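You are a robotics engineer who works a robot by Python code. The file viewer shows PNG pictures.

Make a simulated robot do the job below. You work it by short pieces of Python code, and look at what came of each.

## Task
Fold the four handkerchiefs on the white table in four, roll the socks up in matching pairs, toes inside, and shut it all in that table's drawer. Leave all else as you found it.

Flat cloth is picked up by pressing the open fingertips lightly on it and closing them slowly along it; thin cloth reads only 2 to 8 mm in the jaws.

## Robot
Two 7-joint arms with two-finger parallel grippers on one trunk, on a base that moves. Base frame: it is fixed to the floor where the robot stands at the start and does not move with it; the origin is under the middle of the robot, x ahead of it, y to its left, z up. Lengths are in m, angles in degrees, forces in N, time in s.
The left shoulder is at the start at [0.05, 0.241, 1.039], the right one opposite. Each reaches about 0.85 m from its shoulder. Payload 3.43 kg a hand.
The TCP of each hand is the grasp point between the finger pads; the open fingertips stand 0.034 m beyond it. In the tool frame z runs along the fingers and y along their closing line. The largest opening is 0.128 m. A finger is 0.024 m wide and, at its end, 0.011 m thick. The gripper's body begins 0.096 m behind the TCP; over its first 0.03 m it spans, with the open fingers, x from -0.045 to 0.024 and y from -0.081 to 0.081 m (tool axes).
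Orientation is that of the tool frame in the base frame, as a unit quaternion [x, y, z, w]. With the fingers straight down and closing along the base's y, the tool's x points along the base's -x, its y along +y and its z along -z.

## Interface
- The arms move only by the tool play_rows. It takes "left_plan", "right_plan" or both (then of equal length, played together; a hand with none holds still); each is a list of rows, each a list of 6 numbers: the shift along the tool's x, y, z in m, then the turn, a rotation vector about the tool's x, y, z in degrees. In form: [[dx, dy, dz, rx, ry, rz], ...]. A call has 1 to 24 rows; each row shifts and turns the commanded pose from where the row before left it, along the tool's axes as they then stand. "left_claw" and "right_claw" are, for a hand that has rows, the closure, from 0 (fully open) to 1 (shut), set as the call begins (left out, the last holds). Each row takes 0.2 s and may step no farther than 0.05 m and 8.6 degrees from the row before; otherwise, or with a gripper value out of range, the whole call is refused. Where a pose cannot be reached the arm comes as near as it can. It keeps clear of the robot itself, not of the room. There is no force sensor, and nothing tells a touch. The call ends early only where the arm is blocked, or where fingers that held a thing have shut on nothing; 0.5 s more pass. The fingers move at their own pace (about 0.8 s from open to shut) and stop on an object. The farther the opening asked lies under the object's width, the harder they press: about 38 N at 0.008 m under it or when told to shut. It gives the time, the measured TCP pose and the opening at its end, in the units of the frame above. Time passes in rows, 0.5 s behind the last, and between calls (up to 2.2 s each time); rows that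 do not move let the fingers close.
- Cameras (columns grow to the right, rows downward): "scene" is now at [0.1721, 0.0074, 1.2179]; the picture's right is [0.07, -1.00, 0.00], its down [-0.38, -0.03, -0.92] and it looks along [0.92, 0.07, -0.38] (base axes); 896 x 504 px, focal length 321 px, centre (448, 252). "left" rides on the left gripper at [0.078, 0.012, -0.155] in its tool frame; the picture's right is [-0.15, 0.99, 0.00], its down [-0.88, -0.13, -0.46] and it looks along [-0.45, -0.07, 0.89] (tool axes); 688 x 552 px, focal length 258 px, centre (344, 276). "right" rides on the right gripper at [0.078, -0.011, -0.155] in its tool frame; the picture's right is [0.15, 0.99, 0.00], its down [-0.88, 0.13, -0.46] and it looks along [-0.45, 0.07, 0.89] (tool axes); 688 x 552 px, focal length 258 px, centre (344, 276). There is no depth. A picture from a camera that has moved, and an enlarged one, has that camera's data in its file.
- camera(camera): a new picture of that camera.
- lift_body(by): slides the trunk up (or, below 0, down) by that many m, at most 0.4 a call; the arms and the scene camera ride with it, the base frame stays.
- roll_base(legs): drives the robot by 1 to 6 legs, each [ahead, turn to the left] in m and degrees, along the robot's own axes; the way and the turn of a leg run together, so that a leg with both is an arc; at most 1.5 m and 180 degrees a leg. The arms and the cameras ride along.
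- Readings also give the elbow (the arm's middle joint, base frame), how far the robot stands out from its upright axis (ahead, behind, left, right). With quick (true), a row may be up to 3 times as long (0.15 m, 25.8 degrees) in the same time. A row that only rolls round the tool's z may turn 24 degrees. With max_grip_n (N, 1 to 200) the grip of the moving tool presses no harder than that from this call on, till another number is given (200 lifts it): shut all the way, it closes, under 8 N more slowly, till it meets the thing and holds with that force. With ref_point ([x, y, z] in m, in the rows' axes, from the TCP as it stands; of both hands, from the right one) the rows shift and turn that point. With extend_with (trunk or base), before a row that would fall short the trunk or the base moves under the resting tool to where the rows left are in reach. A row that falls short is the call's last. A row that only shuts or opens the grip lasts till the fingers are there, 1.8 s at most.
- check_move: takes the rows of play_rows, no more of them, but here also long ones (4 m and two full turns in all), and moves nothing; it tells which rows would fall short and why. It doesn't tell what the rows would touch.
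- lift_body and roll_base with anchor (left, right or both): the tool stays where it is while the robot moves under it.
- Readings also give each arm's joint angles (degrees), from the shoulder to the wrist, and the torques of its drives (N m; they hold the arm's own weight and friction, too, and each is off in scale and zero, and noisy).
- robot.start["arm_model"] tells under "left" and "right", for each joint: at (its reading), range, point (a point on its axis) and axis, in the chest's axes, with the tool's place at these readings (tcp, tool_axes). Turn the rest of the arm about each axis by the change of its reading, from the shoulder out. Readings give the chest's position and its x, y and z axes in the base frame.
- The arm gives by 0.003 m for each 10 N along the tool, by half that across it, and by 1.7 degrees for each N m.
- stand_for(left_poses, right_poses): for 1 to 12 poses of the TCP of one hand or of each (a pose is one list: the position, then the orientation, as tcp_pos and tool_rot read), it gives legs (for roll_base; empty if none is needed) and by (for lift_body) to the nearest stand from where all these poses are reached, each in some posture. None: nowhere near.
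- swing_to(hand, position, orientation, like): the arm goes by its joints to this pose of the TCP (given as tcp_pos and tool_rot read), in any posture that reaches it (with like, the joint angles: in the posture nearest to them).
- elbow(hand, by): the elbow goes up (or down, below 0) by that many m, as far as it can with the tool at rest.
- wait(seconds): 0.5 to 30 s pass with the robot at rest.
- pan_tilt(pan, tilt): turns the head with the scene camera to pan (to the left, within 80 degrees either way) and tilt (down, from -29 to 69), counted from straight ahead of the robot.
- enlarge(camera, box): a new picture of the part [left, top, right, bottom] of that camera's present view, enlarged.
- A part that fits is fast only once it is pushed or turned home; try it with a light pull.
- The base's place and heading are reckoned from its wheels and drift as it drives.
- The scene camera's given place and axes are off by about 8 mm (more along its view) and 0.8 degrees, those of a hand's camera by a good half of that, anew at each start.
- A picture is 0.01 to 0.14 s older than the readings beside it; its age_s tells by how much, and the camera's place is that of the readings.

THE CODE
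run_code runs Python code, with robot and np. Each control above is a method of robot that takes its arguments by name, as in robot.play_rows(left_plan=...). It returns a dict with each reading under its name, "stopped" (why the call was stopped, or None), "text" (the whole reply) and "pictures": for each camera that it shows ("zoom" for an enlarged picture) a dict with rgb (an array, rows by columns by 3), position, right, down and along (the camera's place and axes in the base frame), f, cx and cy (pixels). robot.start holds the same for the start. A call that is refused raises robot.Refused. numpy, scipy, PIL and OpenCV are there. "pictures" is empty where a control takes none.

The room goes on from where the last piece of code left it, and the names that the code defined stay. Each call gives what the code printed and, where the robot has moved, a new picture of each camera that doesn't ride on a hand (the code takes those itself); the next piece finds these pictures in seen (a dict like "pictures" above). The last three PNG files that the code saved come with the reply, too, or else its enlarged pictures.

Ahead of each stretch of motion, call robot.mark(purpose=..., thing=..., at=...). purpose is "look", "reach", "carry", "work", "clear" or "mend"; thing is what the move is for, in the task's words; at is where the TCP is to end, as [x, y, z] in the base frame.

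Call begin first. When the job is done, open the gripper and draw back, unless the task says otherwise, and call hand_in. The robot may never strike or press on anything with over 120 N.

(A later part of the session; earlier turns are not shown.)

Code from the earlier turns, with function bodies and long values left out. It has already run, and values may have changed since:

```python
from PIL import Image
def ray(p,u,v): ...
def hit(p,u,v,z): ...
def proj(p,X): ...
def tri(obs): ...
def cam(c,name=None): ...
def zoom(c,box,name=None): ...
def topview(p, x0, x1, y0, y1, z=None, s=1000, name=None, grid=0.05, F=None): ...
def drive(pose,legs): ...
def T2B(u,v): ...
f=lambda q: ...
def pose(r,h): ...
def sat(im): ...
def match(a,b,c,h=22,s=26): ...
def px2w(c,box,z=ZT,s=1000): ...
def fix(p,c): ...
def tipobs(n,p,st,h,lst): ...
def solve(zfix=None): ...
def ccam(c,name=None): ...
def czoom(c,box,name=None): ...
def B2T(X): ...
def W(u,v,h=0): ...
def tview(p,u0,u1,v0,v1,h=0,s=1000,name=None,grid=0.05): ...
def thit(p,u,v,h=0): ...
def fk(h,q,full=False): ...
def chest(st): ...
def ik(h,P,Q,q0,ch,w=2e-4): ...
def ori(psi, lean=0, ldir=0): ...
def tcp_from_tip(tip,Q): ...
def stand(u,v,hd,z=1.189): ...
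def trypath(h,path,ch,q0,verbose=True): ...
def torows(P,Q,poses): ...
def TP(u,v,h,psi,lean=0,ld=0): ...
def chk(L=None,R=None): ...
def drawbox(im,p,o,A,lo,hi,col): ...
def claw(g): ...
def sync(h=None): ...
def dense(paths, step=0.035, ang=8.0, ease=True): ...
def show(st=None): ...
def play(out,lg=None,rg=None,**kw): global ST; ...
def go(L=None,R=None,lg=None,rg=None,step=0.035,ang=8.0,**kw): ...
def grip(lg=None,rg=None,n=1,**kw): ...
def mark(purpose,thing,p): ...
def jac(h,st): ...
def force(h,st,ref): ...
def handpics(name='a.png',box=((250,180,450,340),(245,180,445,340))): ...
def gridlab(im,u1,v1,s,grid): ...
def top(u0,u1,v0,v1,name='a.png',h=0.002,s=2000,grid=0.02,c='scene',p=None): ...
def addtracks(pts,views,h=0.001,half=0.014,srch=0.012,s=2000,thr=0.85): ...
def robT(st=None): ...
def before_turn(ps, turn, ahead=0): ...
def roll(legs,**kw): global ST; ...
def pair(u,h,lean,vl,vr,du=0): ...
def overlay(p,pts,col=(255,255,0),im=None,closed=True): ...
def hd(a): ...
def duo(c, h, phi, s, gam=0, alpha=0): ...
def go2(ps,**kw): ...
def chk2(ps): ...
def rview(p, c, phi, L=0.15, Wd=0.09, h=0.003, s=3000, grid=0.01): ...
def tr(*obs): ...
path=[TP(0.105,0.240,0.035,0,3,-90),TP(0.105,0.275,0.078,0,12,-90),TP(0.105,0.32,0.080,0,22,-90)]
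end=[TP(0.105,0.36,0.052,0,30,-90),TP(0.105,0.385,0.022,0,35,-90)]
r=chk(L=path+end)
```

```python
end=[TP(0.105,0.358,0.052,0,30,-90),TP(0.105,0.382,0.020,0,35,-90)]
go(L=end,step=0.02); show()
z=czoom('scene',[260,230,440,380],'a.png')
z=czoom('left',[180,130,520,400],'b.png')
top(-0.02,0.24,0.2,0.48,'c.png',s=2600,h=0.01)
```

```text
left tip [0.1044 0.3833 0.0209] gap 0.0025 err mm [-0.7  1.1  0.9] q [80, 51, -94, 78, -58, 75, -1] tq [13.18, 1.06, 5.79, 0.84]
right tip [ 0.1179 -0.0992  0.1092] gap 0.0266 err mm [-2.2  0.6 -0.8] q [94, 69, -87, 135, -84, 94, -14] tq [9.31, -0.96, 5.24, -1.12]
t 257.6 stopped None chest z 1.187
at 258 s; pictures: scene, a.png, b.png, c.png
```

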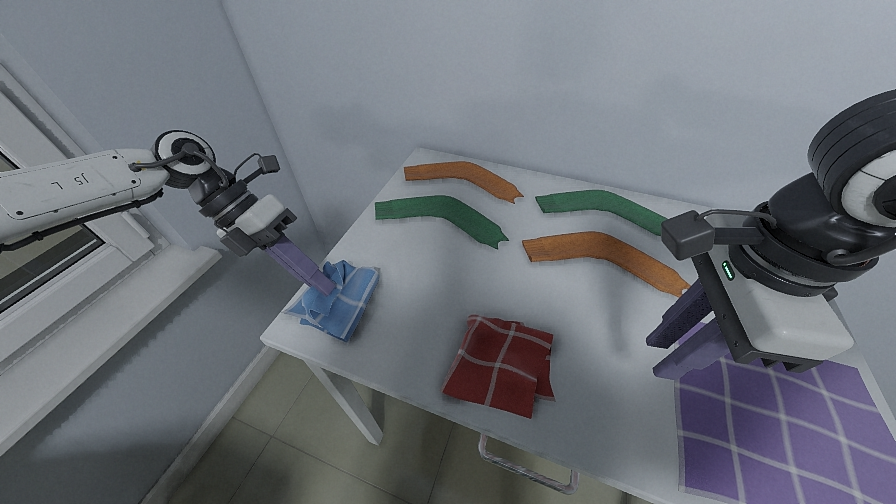

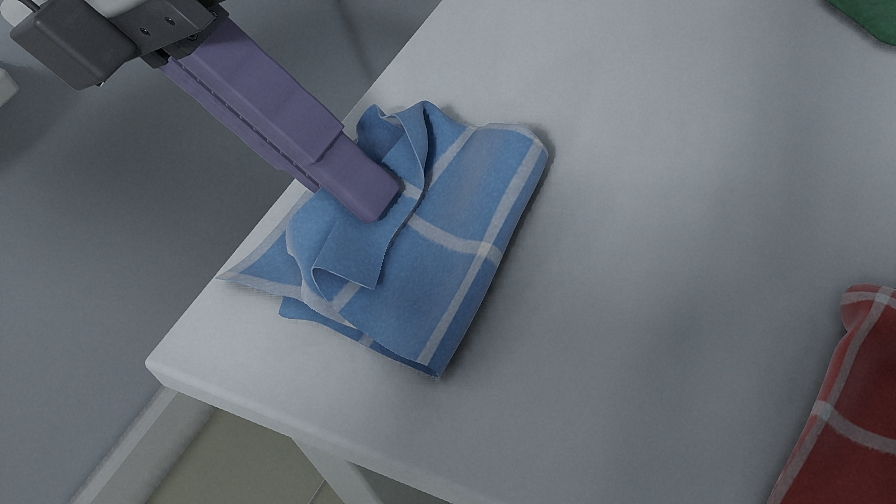

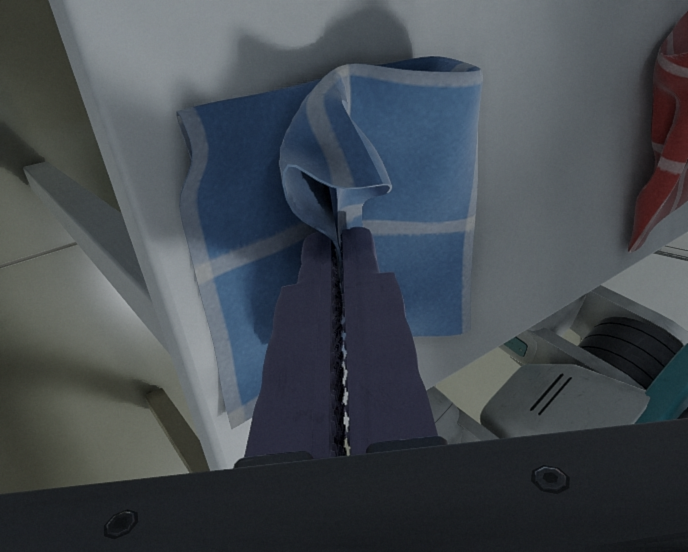

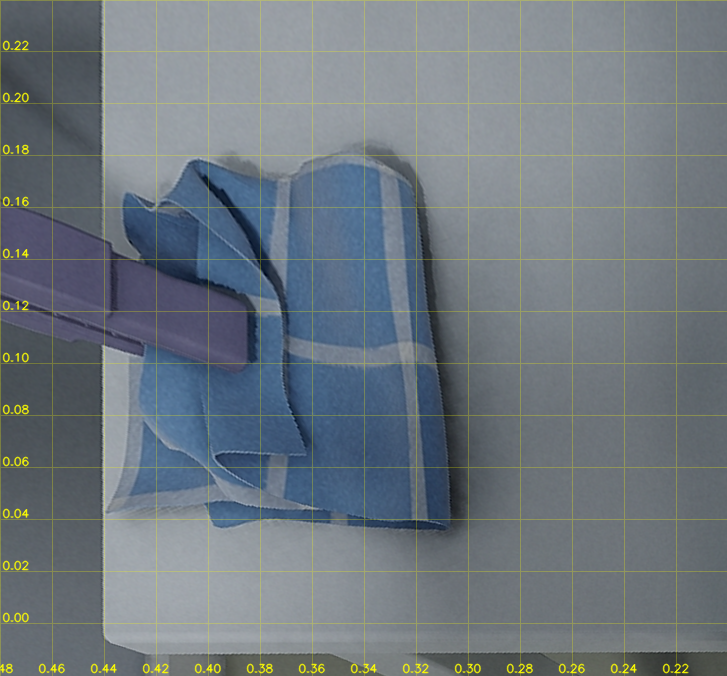

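```python
pa=TP(0.105,0.386,0.021,0,35,-90); pb=TP(0.105,0.425,0.050,0,33,-90); pc=TP(0.105,0.40,0.085,0,15,-90)
mark('clear','blue handkerchief',pc)
go(L=[pa,pb,pc],lg=0.024,step=[0.0015,0.015,0.025],max_grip_n=200); show()
z=czoom('scene',[260,230,440,380],'a.png')
z=czoom('left',[180,130,520,400],'b.png')
top(-0.02,0.24,0.2,0.48,'c.png',s=2600,h=0.01)
```

```text
left tip [0.1047 0.4016 0.0854] gap 0.0244 err mm [-0.6  1.4  0.5] q [94, 50, -97, 92, -74, 81, 20] tq [11.92, -0.33, 6.36, -0.2]
right tip [ 0.118  -0.099   0.1092] gap 0.0266 err mm [-2.1  0.8 -0.8] q [94, 68, -87, 135, -84, 94, -14] tq [8.67, -0.74, 4.82, -0.81]
t 260.4 stopped None chest z 1.1869
at 260 s; pictures: scene, a.png, b.png, c.png
```

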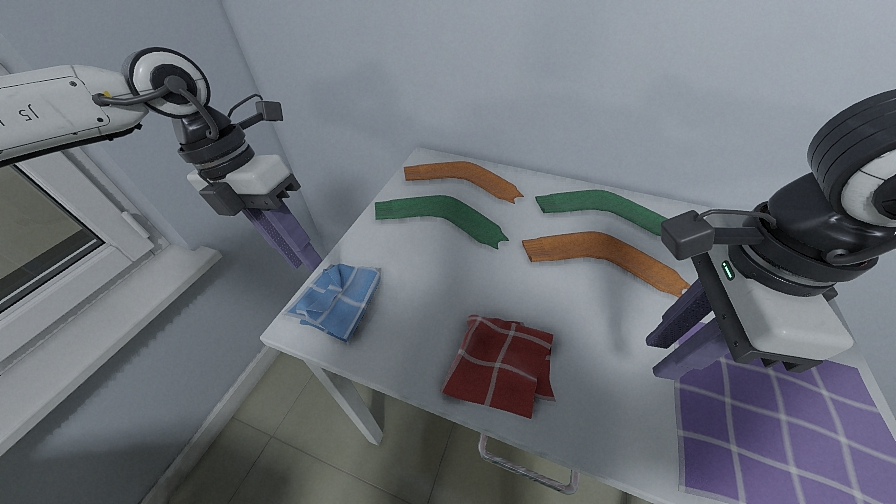

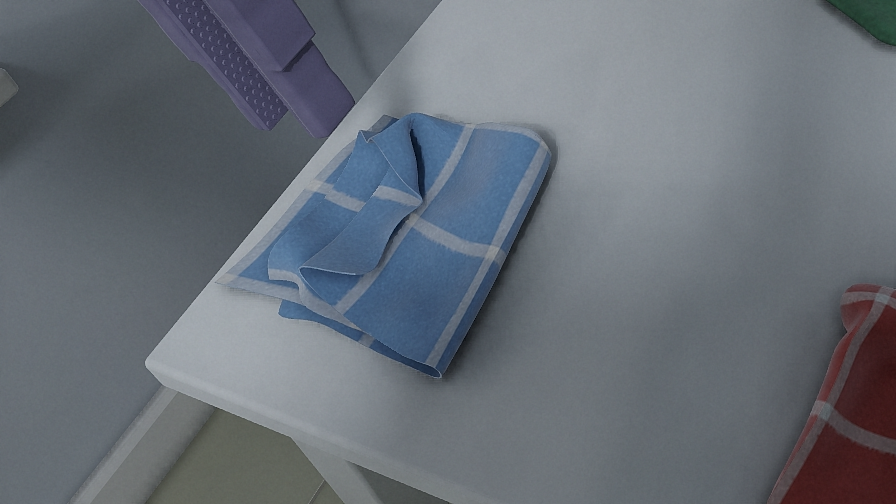

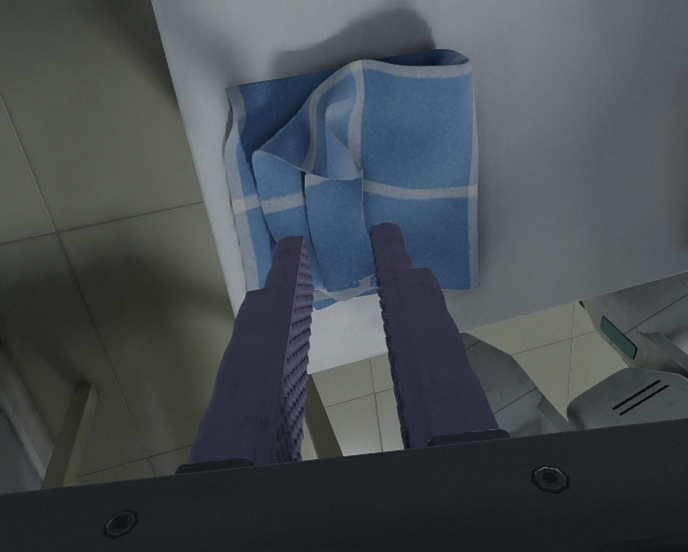

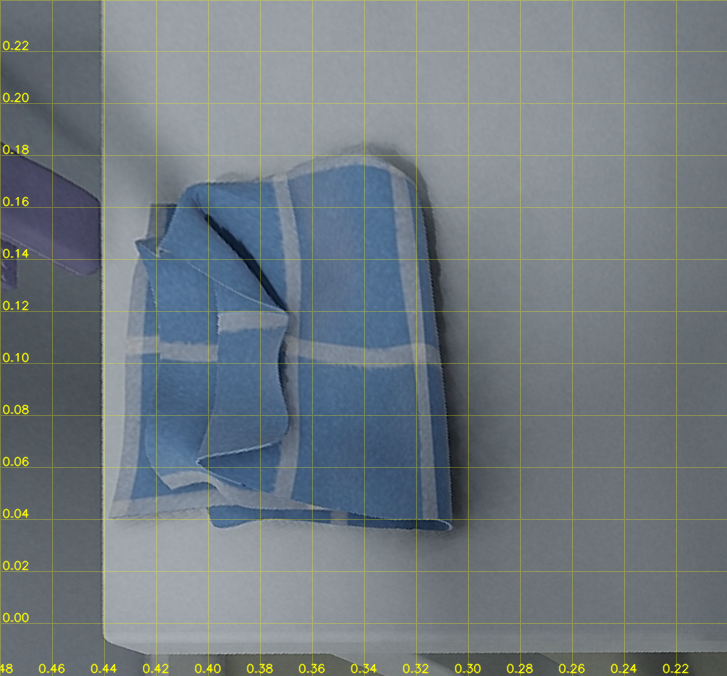

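```python
pa=TP(0.098,0.352,0.035,0); pb=TP(0.098,0.350,0.0040,0)
mark('work','blue handkerchief',TP(0.098,0.385,0.004,0))
go(L=[pa,pb],lg=0.002,step=[0.025,0.012]); show()
for g in (0.024,0.048,0.072):
    go(L=[TP(0.098,0.349+g/2,0.0042,0)],lg=g)
show()
z=czoom('scene',[260,230,440,380],'a.png')
z=czoom('left',[180,130,520,400],'b.png')
```

```text
left tip [0.0983 0.351  0.0049] gap 0.0 err mm [0.  1.1 0.9] q [92, 39, -106, 102, -92, 75, 43] tq [11.9, 0.35, 5.09, 0.02]
right tip [ 0.118  -0.099   0.1093] gap 0.0266 err mm [-2.1  0.8 -0.7] q [94, 68, -87, 135, -84, 94, -14] tq [8.54, -0.44, 5.11, -0.76]
t 261.9 stopped None chest z 1.1858
left tip [0.0982 0.3868 0.0056] gap 0.0711 err mm [-0.2  1.9  1.4] q [92, 43, -106, 100, -91, 75, 37] tq [11.74, -1.07, 4.77, 0.27]
right tip [ 0.1179 -0.0991  0.1092] gap 0.0266 err mm [-2.2  0.7 -0.8] q [94, 68, -87, 135, -84, 94, -14] tq [8.67, -1.2, 5.03, -0.71]
t 264.3 stopped None chest z 1.1858
at 264 s; pictures: scene, a.png, b.png
```

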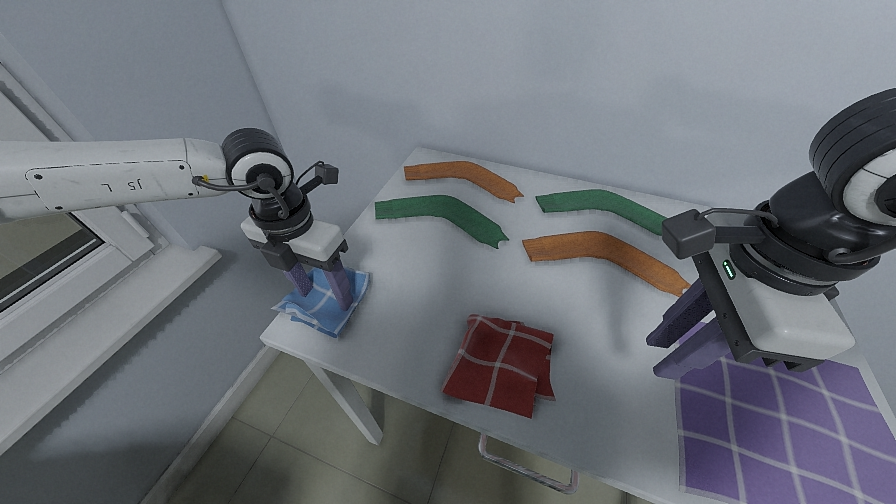

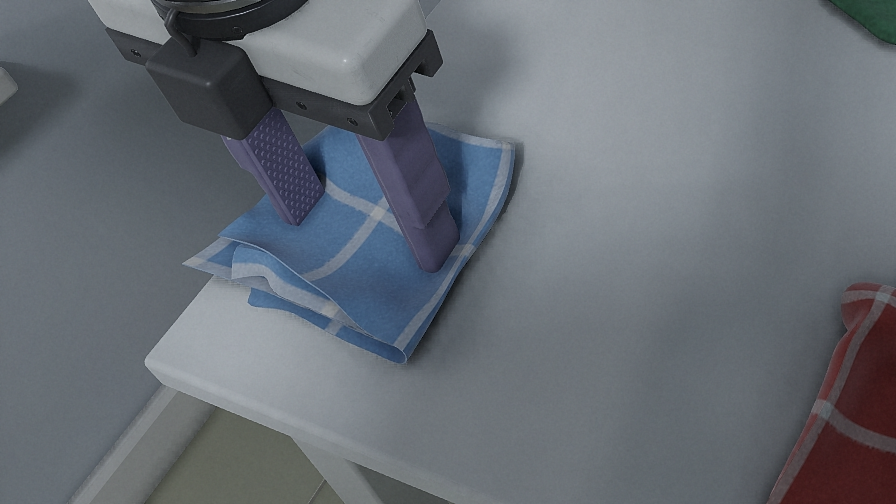

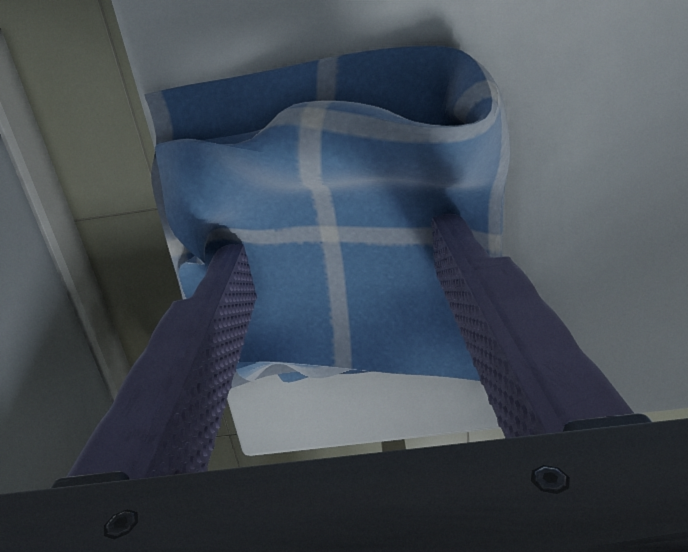

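```python
pa=TP(0.098,0.384,0.03,0); pb=TP(0.085,0.30,0.085,0); pc=TP(0.05,0.13,0.09,0)
mark('clear','blue handkerchief',pc)
go(L=[pa,pb,pc],step=[0.015,0.035,0.04]); show()
z=czoom('left',[200,60,560,350],'b.png')
top(-0.02,0.24,-0.06,0.48,'c.png',s=1900,h=0.01)
z=czoom('scene',[260,230,440,380],'a.png')
```

```text
left tip [0.0496 0.1316 0.0908] gap 0.0717 err mm [-0.8  1.5  0.8] q [101, 11, -98, 110, -82, 81, 78] tq [11.4, 1.06, 6.09, -0.46]
right tip [ 0.118  -0.0988  0.1091] gap 0.0266 err mm [-2.1  1.  -0.9] q [94, 68, -87, 135, -84, 94, -14] tq [9.63, -0.65, 4.55, -0.98]
t 266.8 stopped None chest z 1.1861
at 267 s; pictures: scene, b.png, c.png, a.png
```

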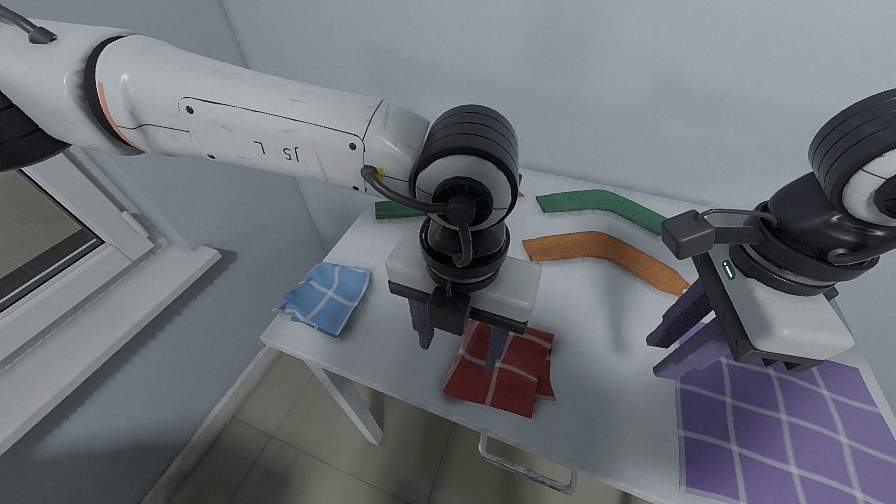

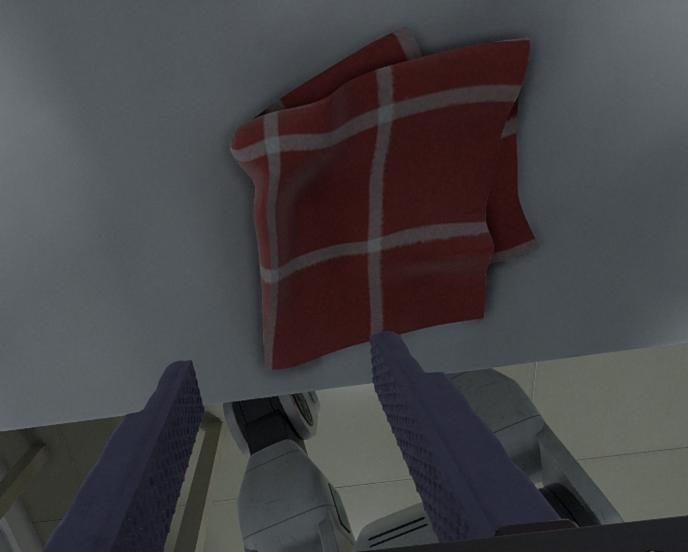

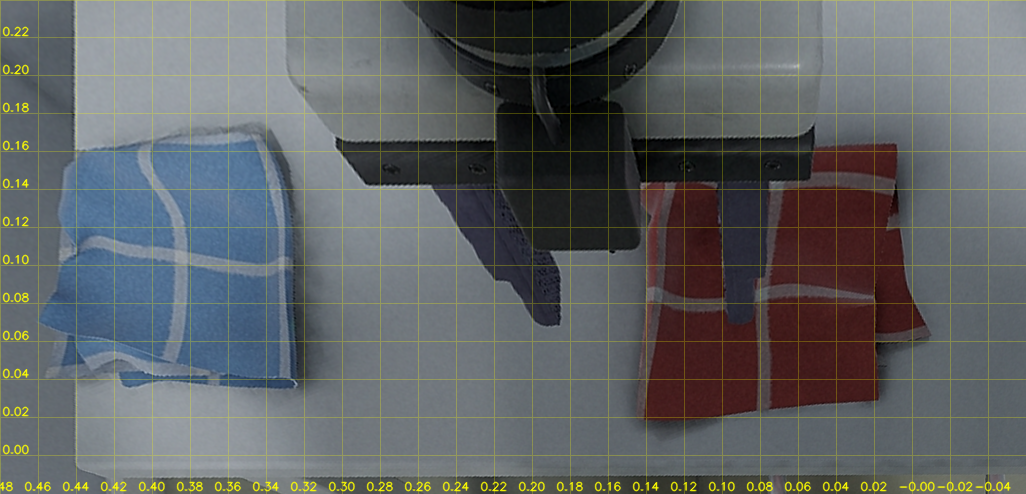

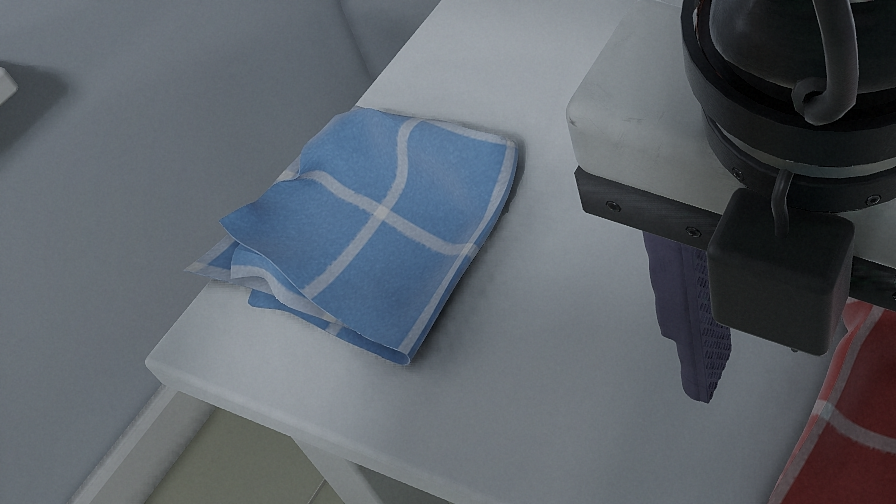

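```python
tg=duo((0.145,-0.297),0.095,90,0.116)
pre=[before_turn(t,-40) for t in tg]
print([B2T(p[0]) for p in pre])
r=chk(L=[pre[0]],R=[pre[1]])
if 'every row' in r['text']:
    mark('reach','purple handkerchief',tg[1])
    go(L=[pre[0]],R=[pre[1]],lg=0.064,rg=0.064,step=0.04)
    roll([[0,-40]]); show()
    top(-0.02,0.32,-0.47,-0.12,'a.png',s=2400)
    pl=ccam('left');pr=ccam('right')
    Image.fromarray(np.hstack([pl['rgb'],pr['rgb']])).save('b.png')
```

```text
[array([0.1823, 0.1365, 0.129 ]), array([ 0.3315, -0.0412,  0.129 ])]
every row is in reach
base [ -0.2748   0.0342 -19.8131] None
left tip [ 0.1454 -0.1764  0.0959] gap 0.0638 err mm [0. 0. 0.] q [97, 1, -96, 76, -82, 86, 4] tq [13.29, 1.01, 5.93, -0.56]
right tip [ 0.144  -0.4084  0.0943] gap 0.0644 err mm [0. 0. 0.] q [91, 44, -89, 81, -90, 92, -73] tq [15.04, -0.56, 6.21, 0.0]
t 271.3 stopped None chest z 1.1869
at 271 s; pictures: scene, a.png, b.png
```

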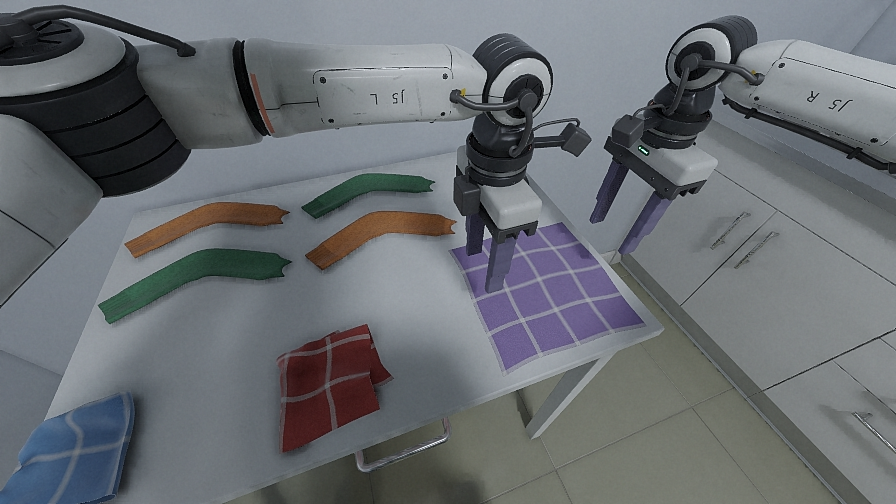

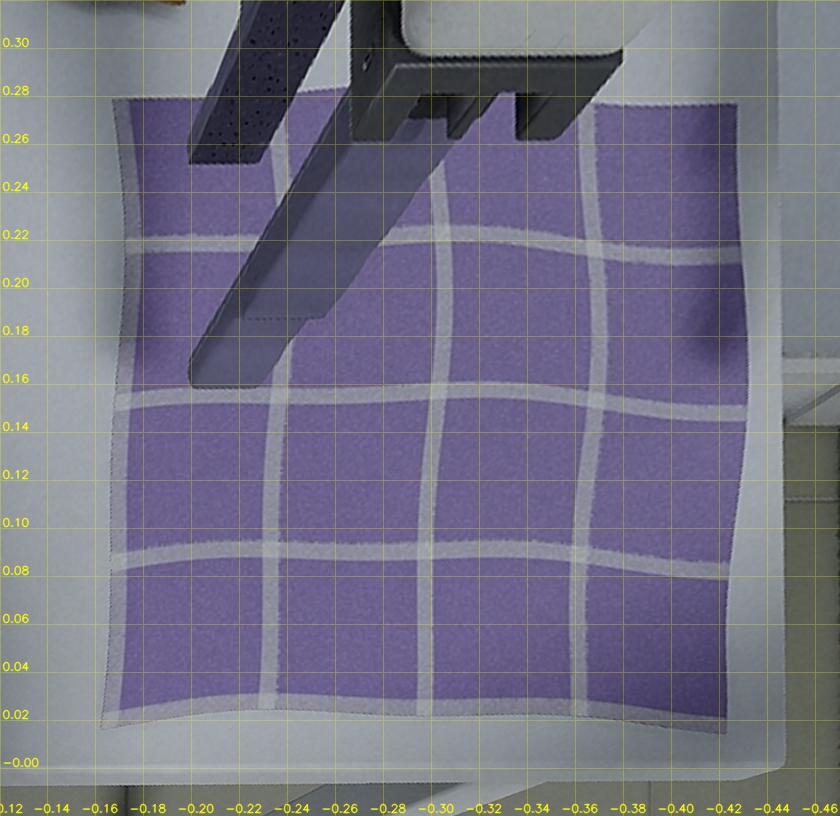

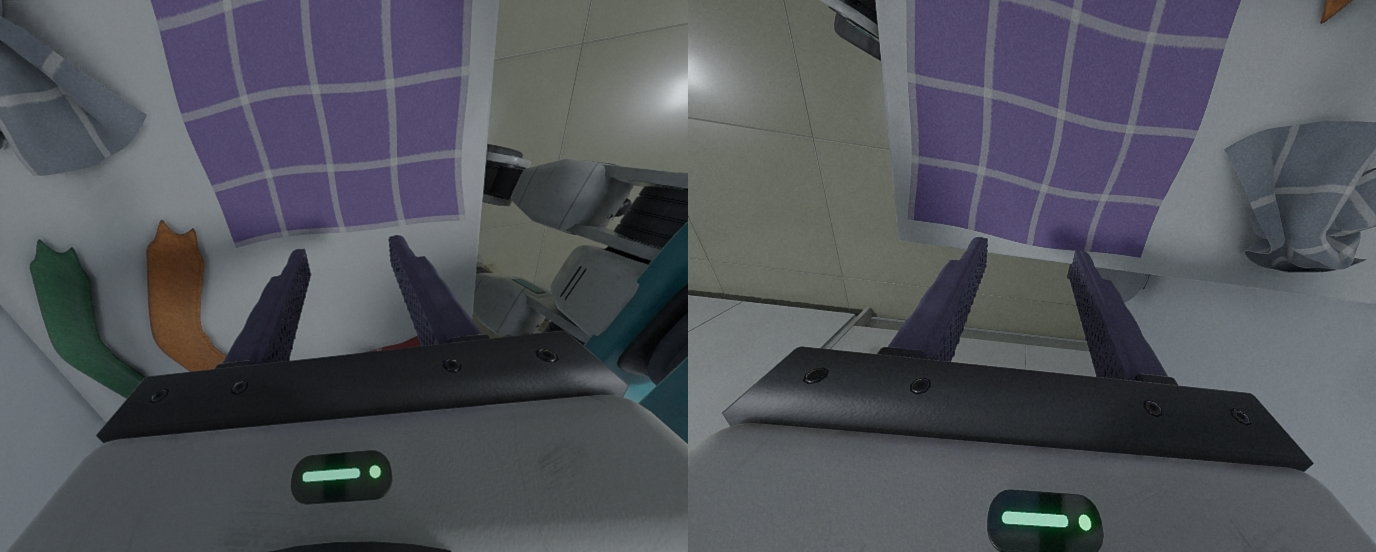

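```python
zl=czoom('left',[190,90,500,280]); zr=czoom('right',[190,100,510,290])
a=top(0.0,0.30,-0.26,-0.15,None,s=2800,grid=0.01,p=zl); b=top(0.0,0.30,-0.45,-0.34,None,s=2800,grid=0.01,p=zr)
Image.fromarray(np.hstack([a,b])).save('a.png')
```

```text
at 271 s; pictures: a.png
```

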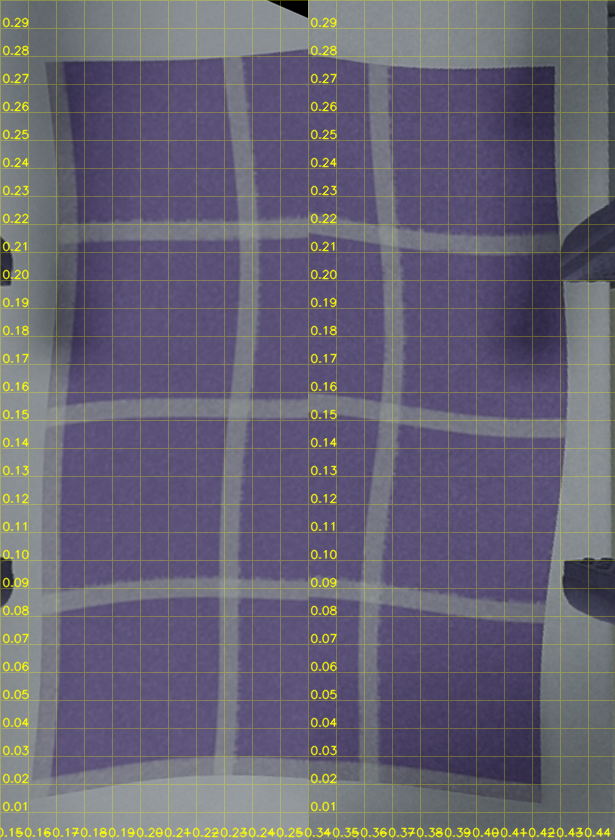

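```python
c=(0.147,-0.2995); phi=90-1.2
a=duo(c,0.02,phi,0.1155); b=duo(c,0.0005,phi,0.1155)
print([B2T(x[0]) for x in b])
mark('reach','purple handkerchief',b[1])
go2([a,b],step=[0.025,0.01]); show()
zl,zr=handpics('a.png')
```

```text
[array([ 0.1494, -0.184 ,  0.0345]), array([ 0.1446, -0.415 ,  0.0345])]
left tip [ 0.1491 -0.184   0.0035] gap 0.0638 err mm [-0.3  0.   3. ] q [88, -2, -101, 70, -88, 78, 0] tq [10.91, -0.65, 3.91, -0.42]
right tip [ 0.1446 -0.4149  0.003 ] gap 0.0644 err mm [0.1 0.1 2.5] q [82, 43, -91, 78, -94, 82, -73] tq [13.12, -0.64, 4.83, -0.54]
t 272.9 stopped None chest z 1.1872
at 273 s; pictures: scene, a.png
```

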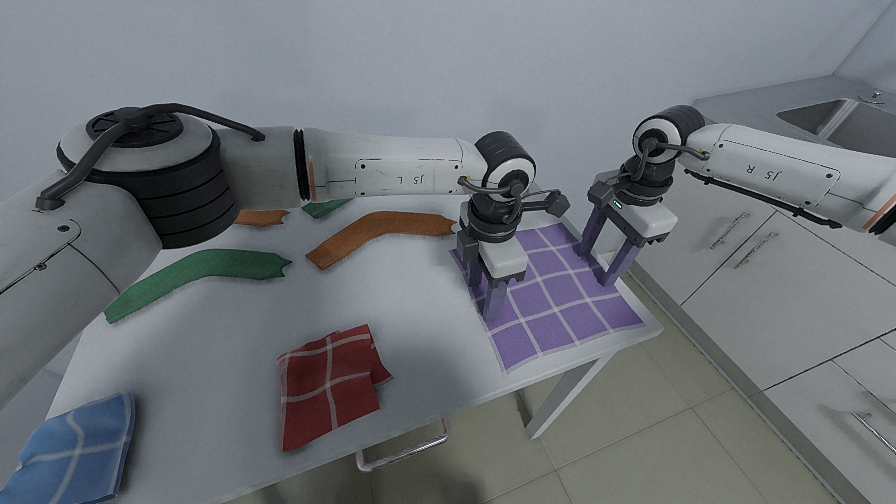

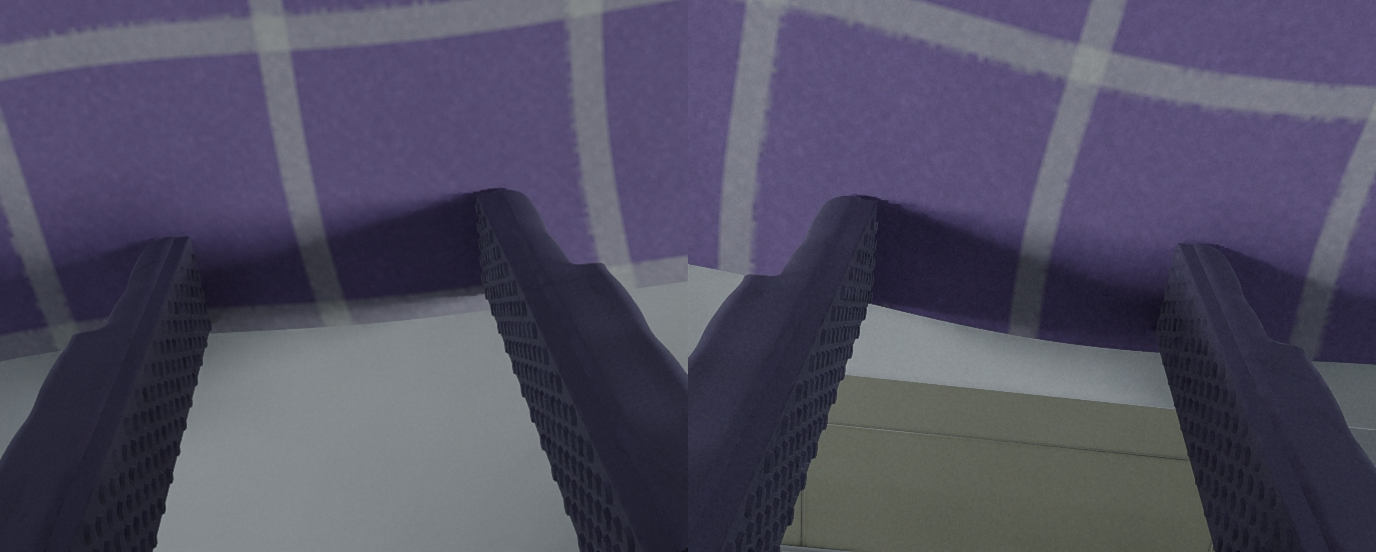

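```python
grip(lg=0.0,rg=0.0,n=1,max_grip_n=28); show()
zl,zr=handpics('a.png')
top(-0.02,0.32,-0.47,-0.12,'b.png',s=2000)
```

```text
left tip [ 0.1488 -0.1847  0.0036] gap 0.0022 err mm [-0.8 -0.6  3.1] q [88, -2, -101, 71, -89, 78, 1] tq [11.46, 0.04, 3.56, -0.07]
right tip [ 0.1451 -0.4138  0.0032] gap 0.0022 err mm [0.2 1.2 2.7] q [82, 43, -91, 78, -94, 82, -73] tq [12.15, 1.06, 4.35, -1.14]
t 276.3 stopped None chest z 1.1869
at 276 s; pictures: scene, a.png, b.png
```

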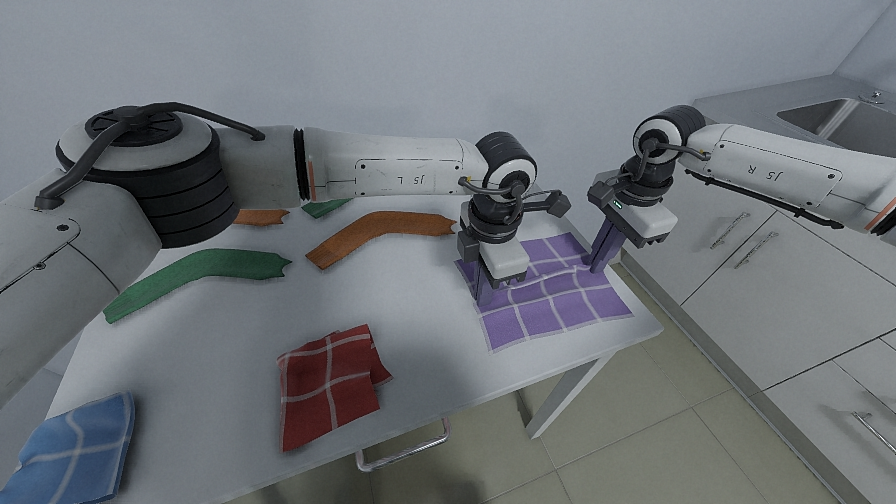

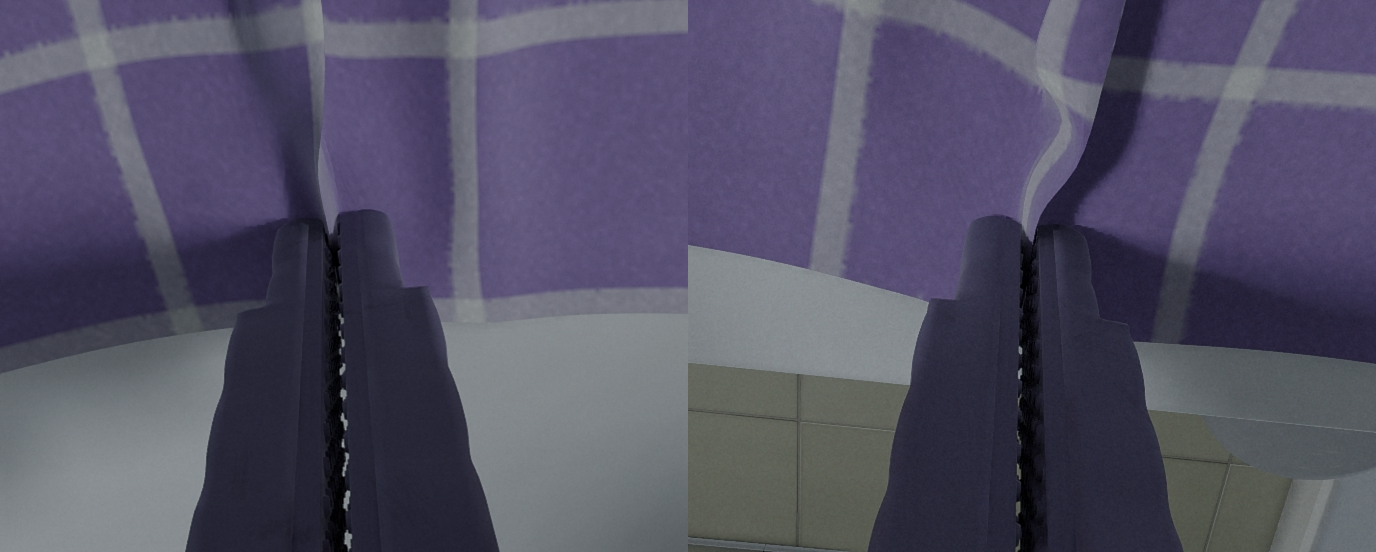

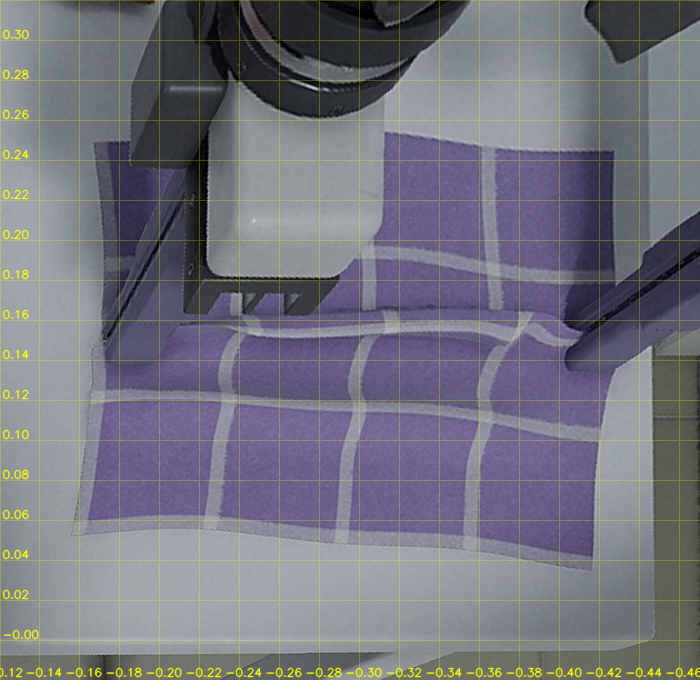

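```python
s=0.1155
up=[duo((0.155,-0.2995),0.06,90,s),duo((0.19,-0.2995),0.115,90,s,0,3),duo((0.215,-0.2995),0.125,90,s,0,6)]
dn=[duo((0.18,-0.2995),0.098,90,s,0,10),duo((0.125,-0.2995),0.07,90,s,0,18),duo((0.08,-0.2995),0.036,90,s,0,26),duo((0.06,-0.2995),0.02,90,s,0,30)]
r=chk2(up+dn)
if 'every row' in r['text']:
    mark('work','purple handkerchief',dn[-1][1])
    go2(up,step=0.025); show()
    z=czoom('scene',[430,130,680,330],'a.png')
    pl=ccam('left');pr=ccam('right')
    Image.fromarray(np.hstack([pl['rgb'],pr['rgb']])).save('b.png')
```

```text
every row is in reach
left tip [ 0.2146 -0.1842  0.1258] gap 0.0022 err mm [-0.3 -0.4  0.8] q [99, -2, -96, 63, -85, 88, -6] tq [15.18, 0.63, 4.97, -0.97]
right tip [ 0.215  -0.4152  0.1254] gap 0.0022 err mm [-0.1 -0.1  0.4] q [92, 35, -86, 66, -92, 90, -79] tq [16.39, -0.34, 5.51, -0.21]
t 278.0 stopped None chest z 1.1868
at 280 s; pictures: scene, a.png, b.png
```

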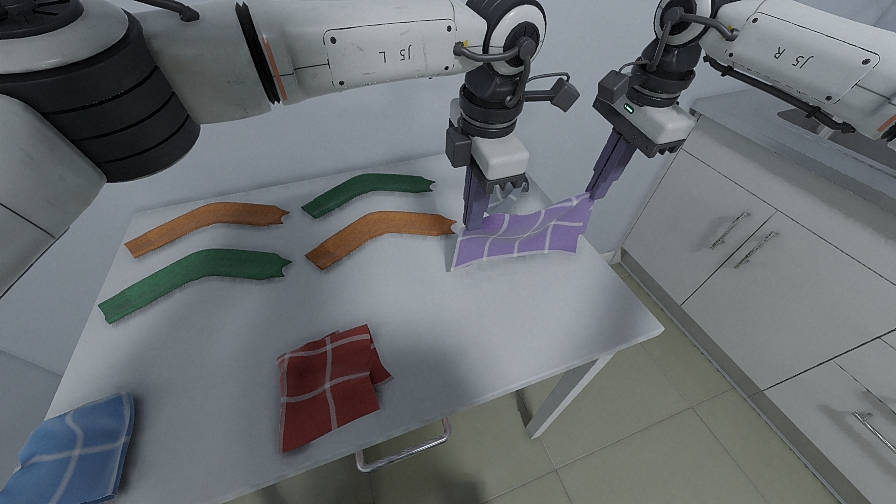

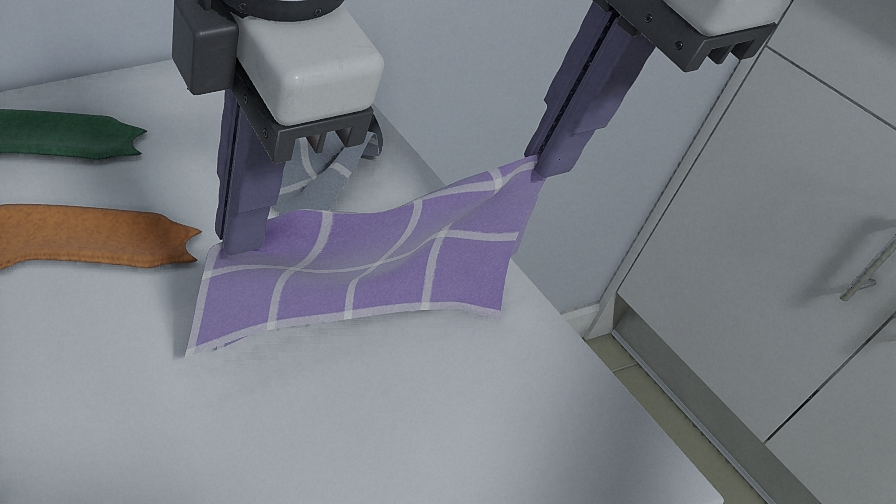

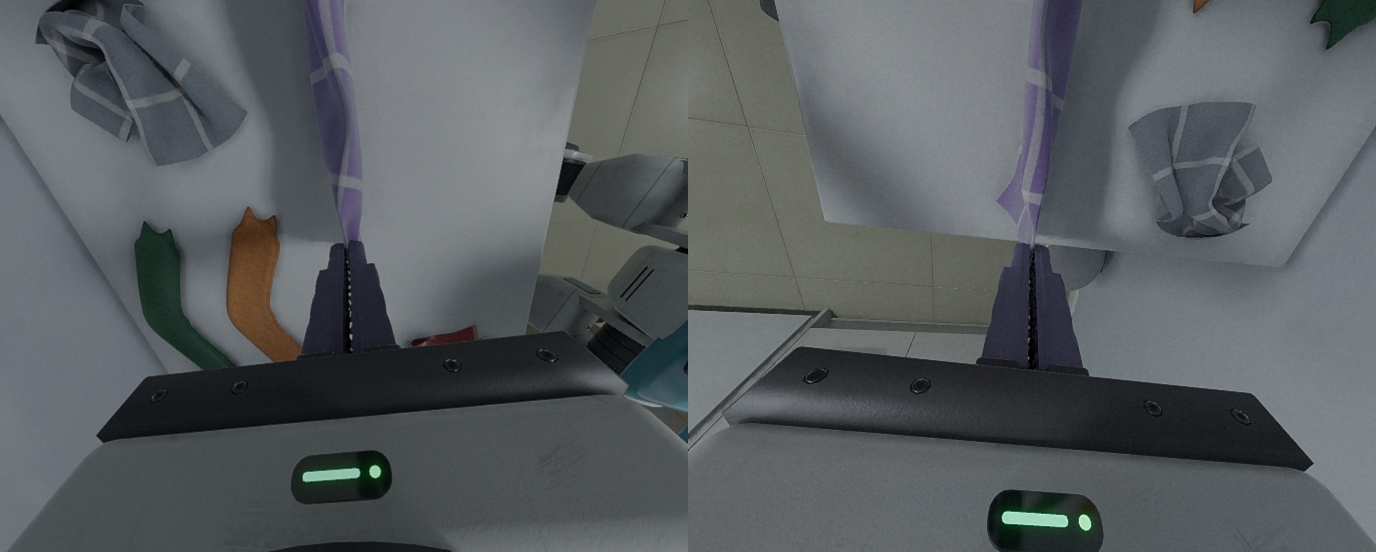

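```python
tr((z,501,314),(pr,309,203))
print(thit(z,186,358,0.025),thit(z,186,358,0.0))
zl=czoom('left',[260,0,420,260]); zr=czoom('right',[260,0,420,260])
Image.fromarray(np.hstack([zl['rgb'],zr['rgb']])).save('b.png')
z2=czoom('scene',[440,180,610,290],'a.png')
```

```text
[ 0.1878 -0.4047 -0.0009] [[1.1, 0.2], [0.5, -0.5]]
[ 0.2087 -0.1481  0.025 ] [ 0.2269 -0.1549  0.    ]
at 280 s; pictures: b.png, a.png
```

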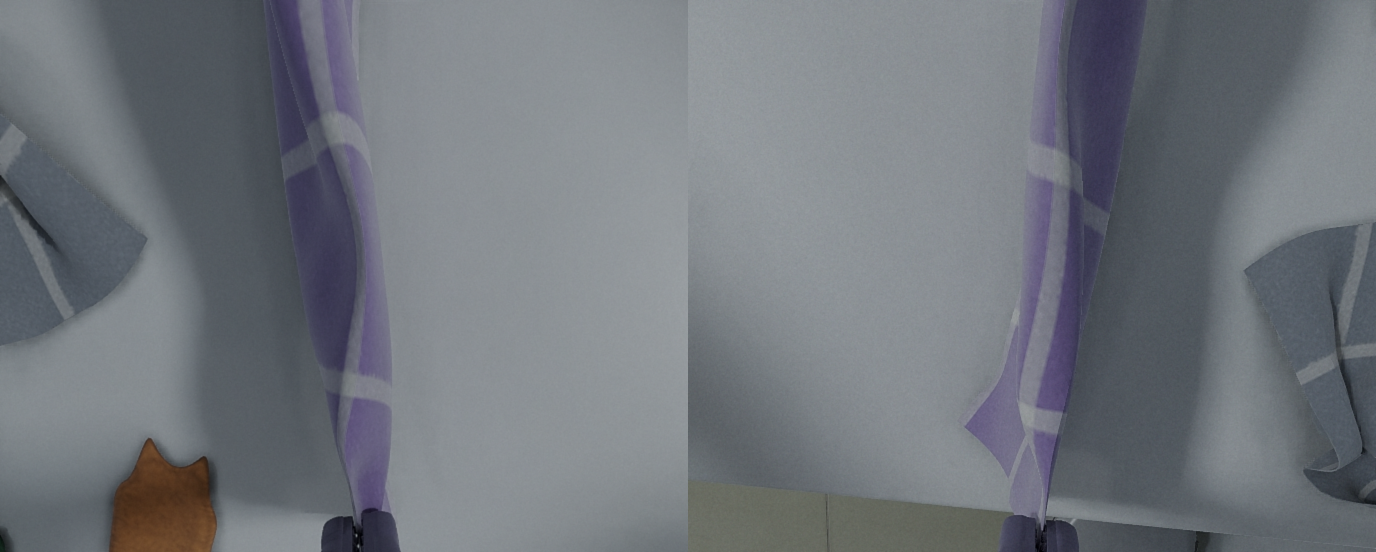

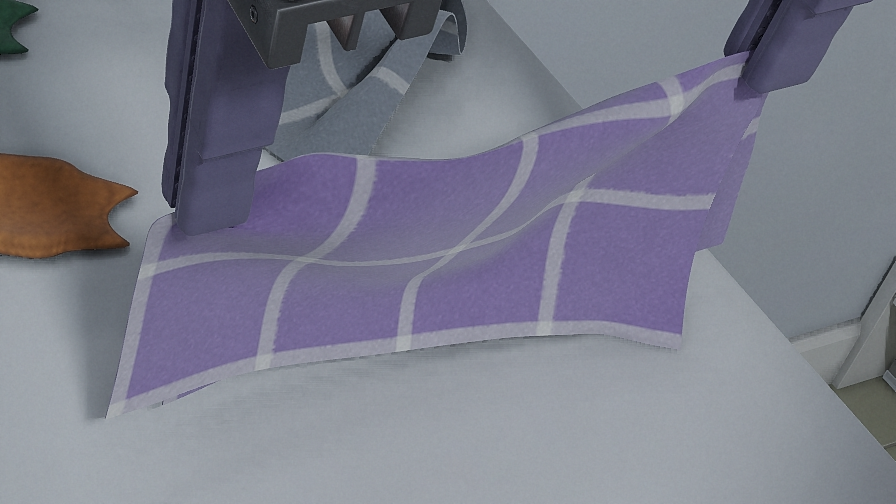

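```python
v0=-0.295
dn=[duo((0.232,v0),0.148,90,s,0,6),duo((0.19,v0),0.128,90,s,0,10),duo((0.15,v0),0.102,90,s,0,14),duo((0.11,v0),0.072,90,s,0,20),duo((0.075,v0),0.038,90,s,0,26),duo((0.058,v0),0.02,90,s,0,30)]
r=chk2(dn)
if 'every row' in r['text']:
    go2(dn,step=0.022); show()
    z=czoom('scene',[440,200,700,400],'a.png')
    pl=ccam('left');pr=ccam('right')
    Image.fromarray(np.hstack([pl['rgb'],pr['rgb']])).save('b.png')
```

```text
every row is in reach
left tip [ 0.0576 -0.1797  0.02  ] gap 0.0022 err mm [-0.4 -0.  -0. ] q [96, -18, -111, 97, -108, 88, 47] tq [10.44, 0.91, 5.6, -1.03]
right tip [ 0.0581 -0.4104  0.0202] gap 0.0022 err mm [ 0.2 -0.1  0.3] q [73, 81, -92, 125, -119, 50, -57] tq [8.55, 1.69, 6.04, 0.14]
t 282.4 stopped None chest z 1.1861
at 282 s; pictures: scene, a.png, b.png
```

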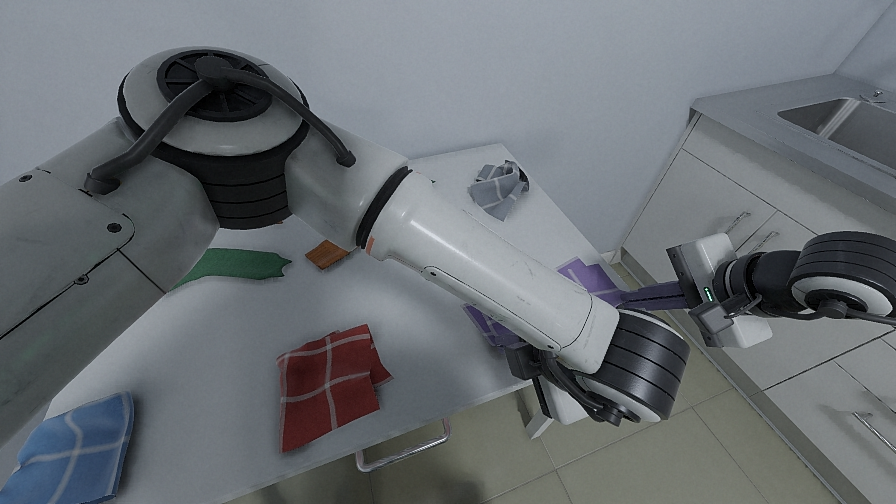

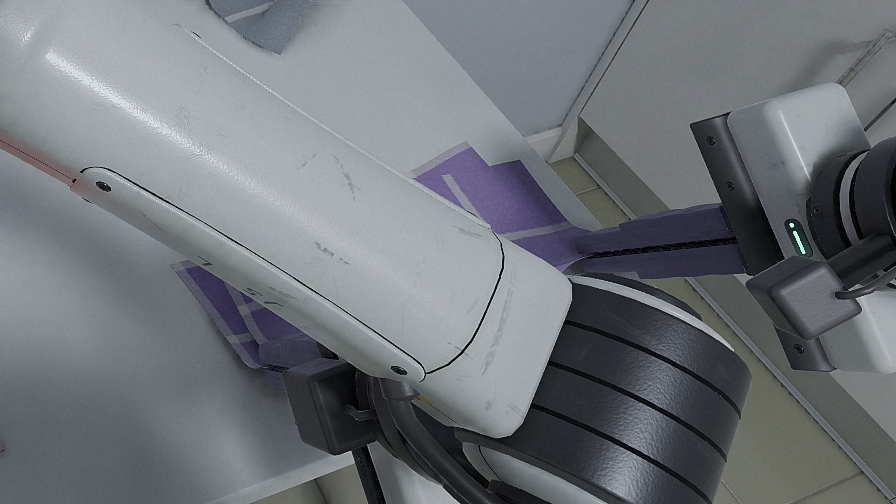

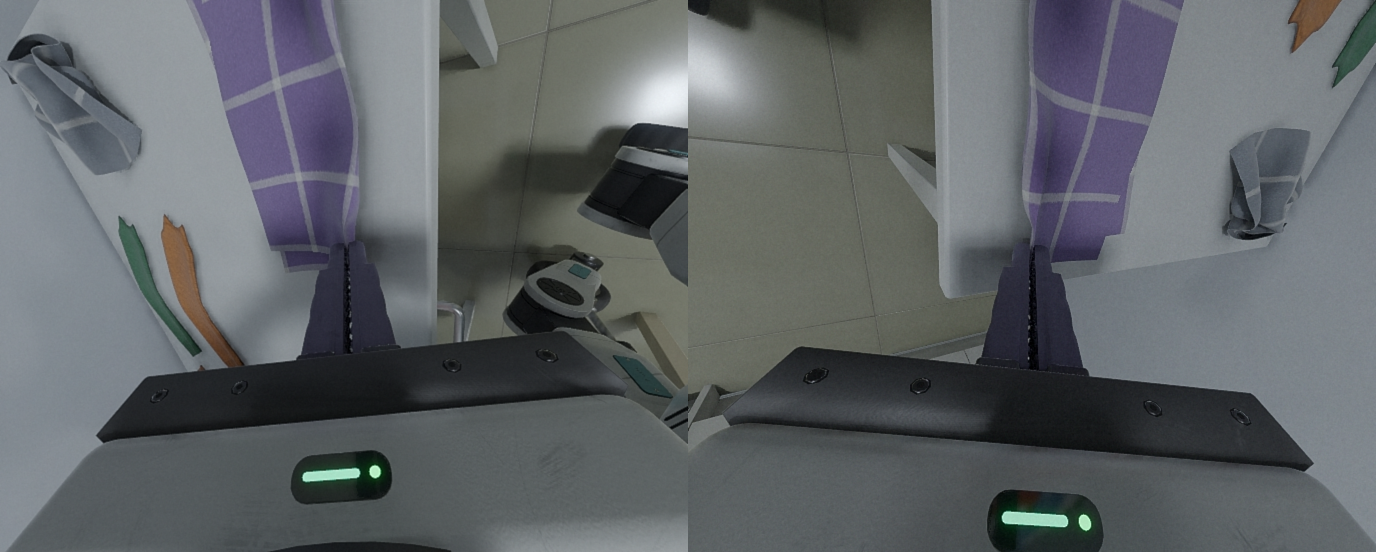

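```python
zl=czoom('left',[180,60,420,290]); zr=czoom('right',[300,60,520,290])
a=top(0.02,0.22,-0.29,-0.12,None,s=3000,grid=0.01,p=zl); b=top(0.02,0.22,-0.46,-0.29,None,s=3000,grid=0.01,p=zr)
Image.fromarray(np.hstack([a,b])).save('a.png')
```

```text
at 282 s; pictures: a.png
```

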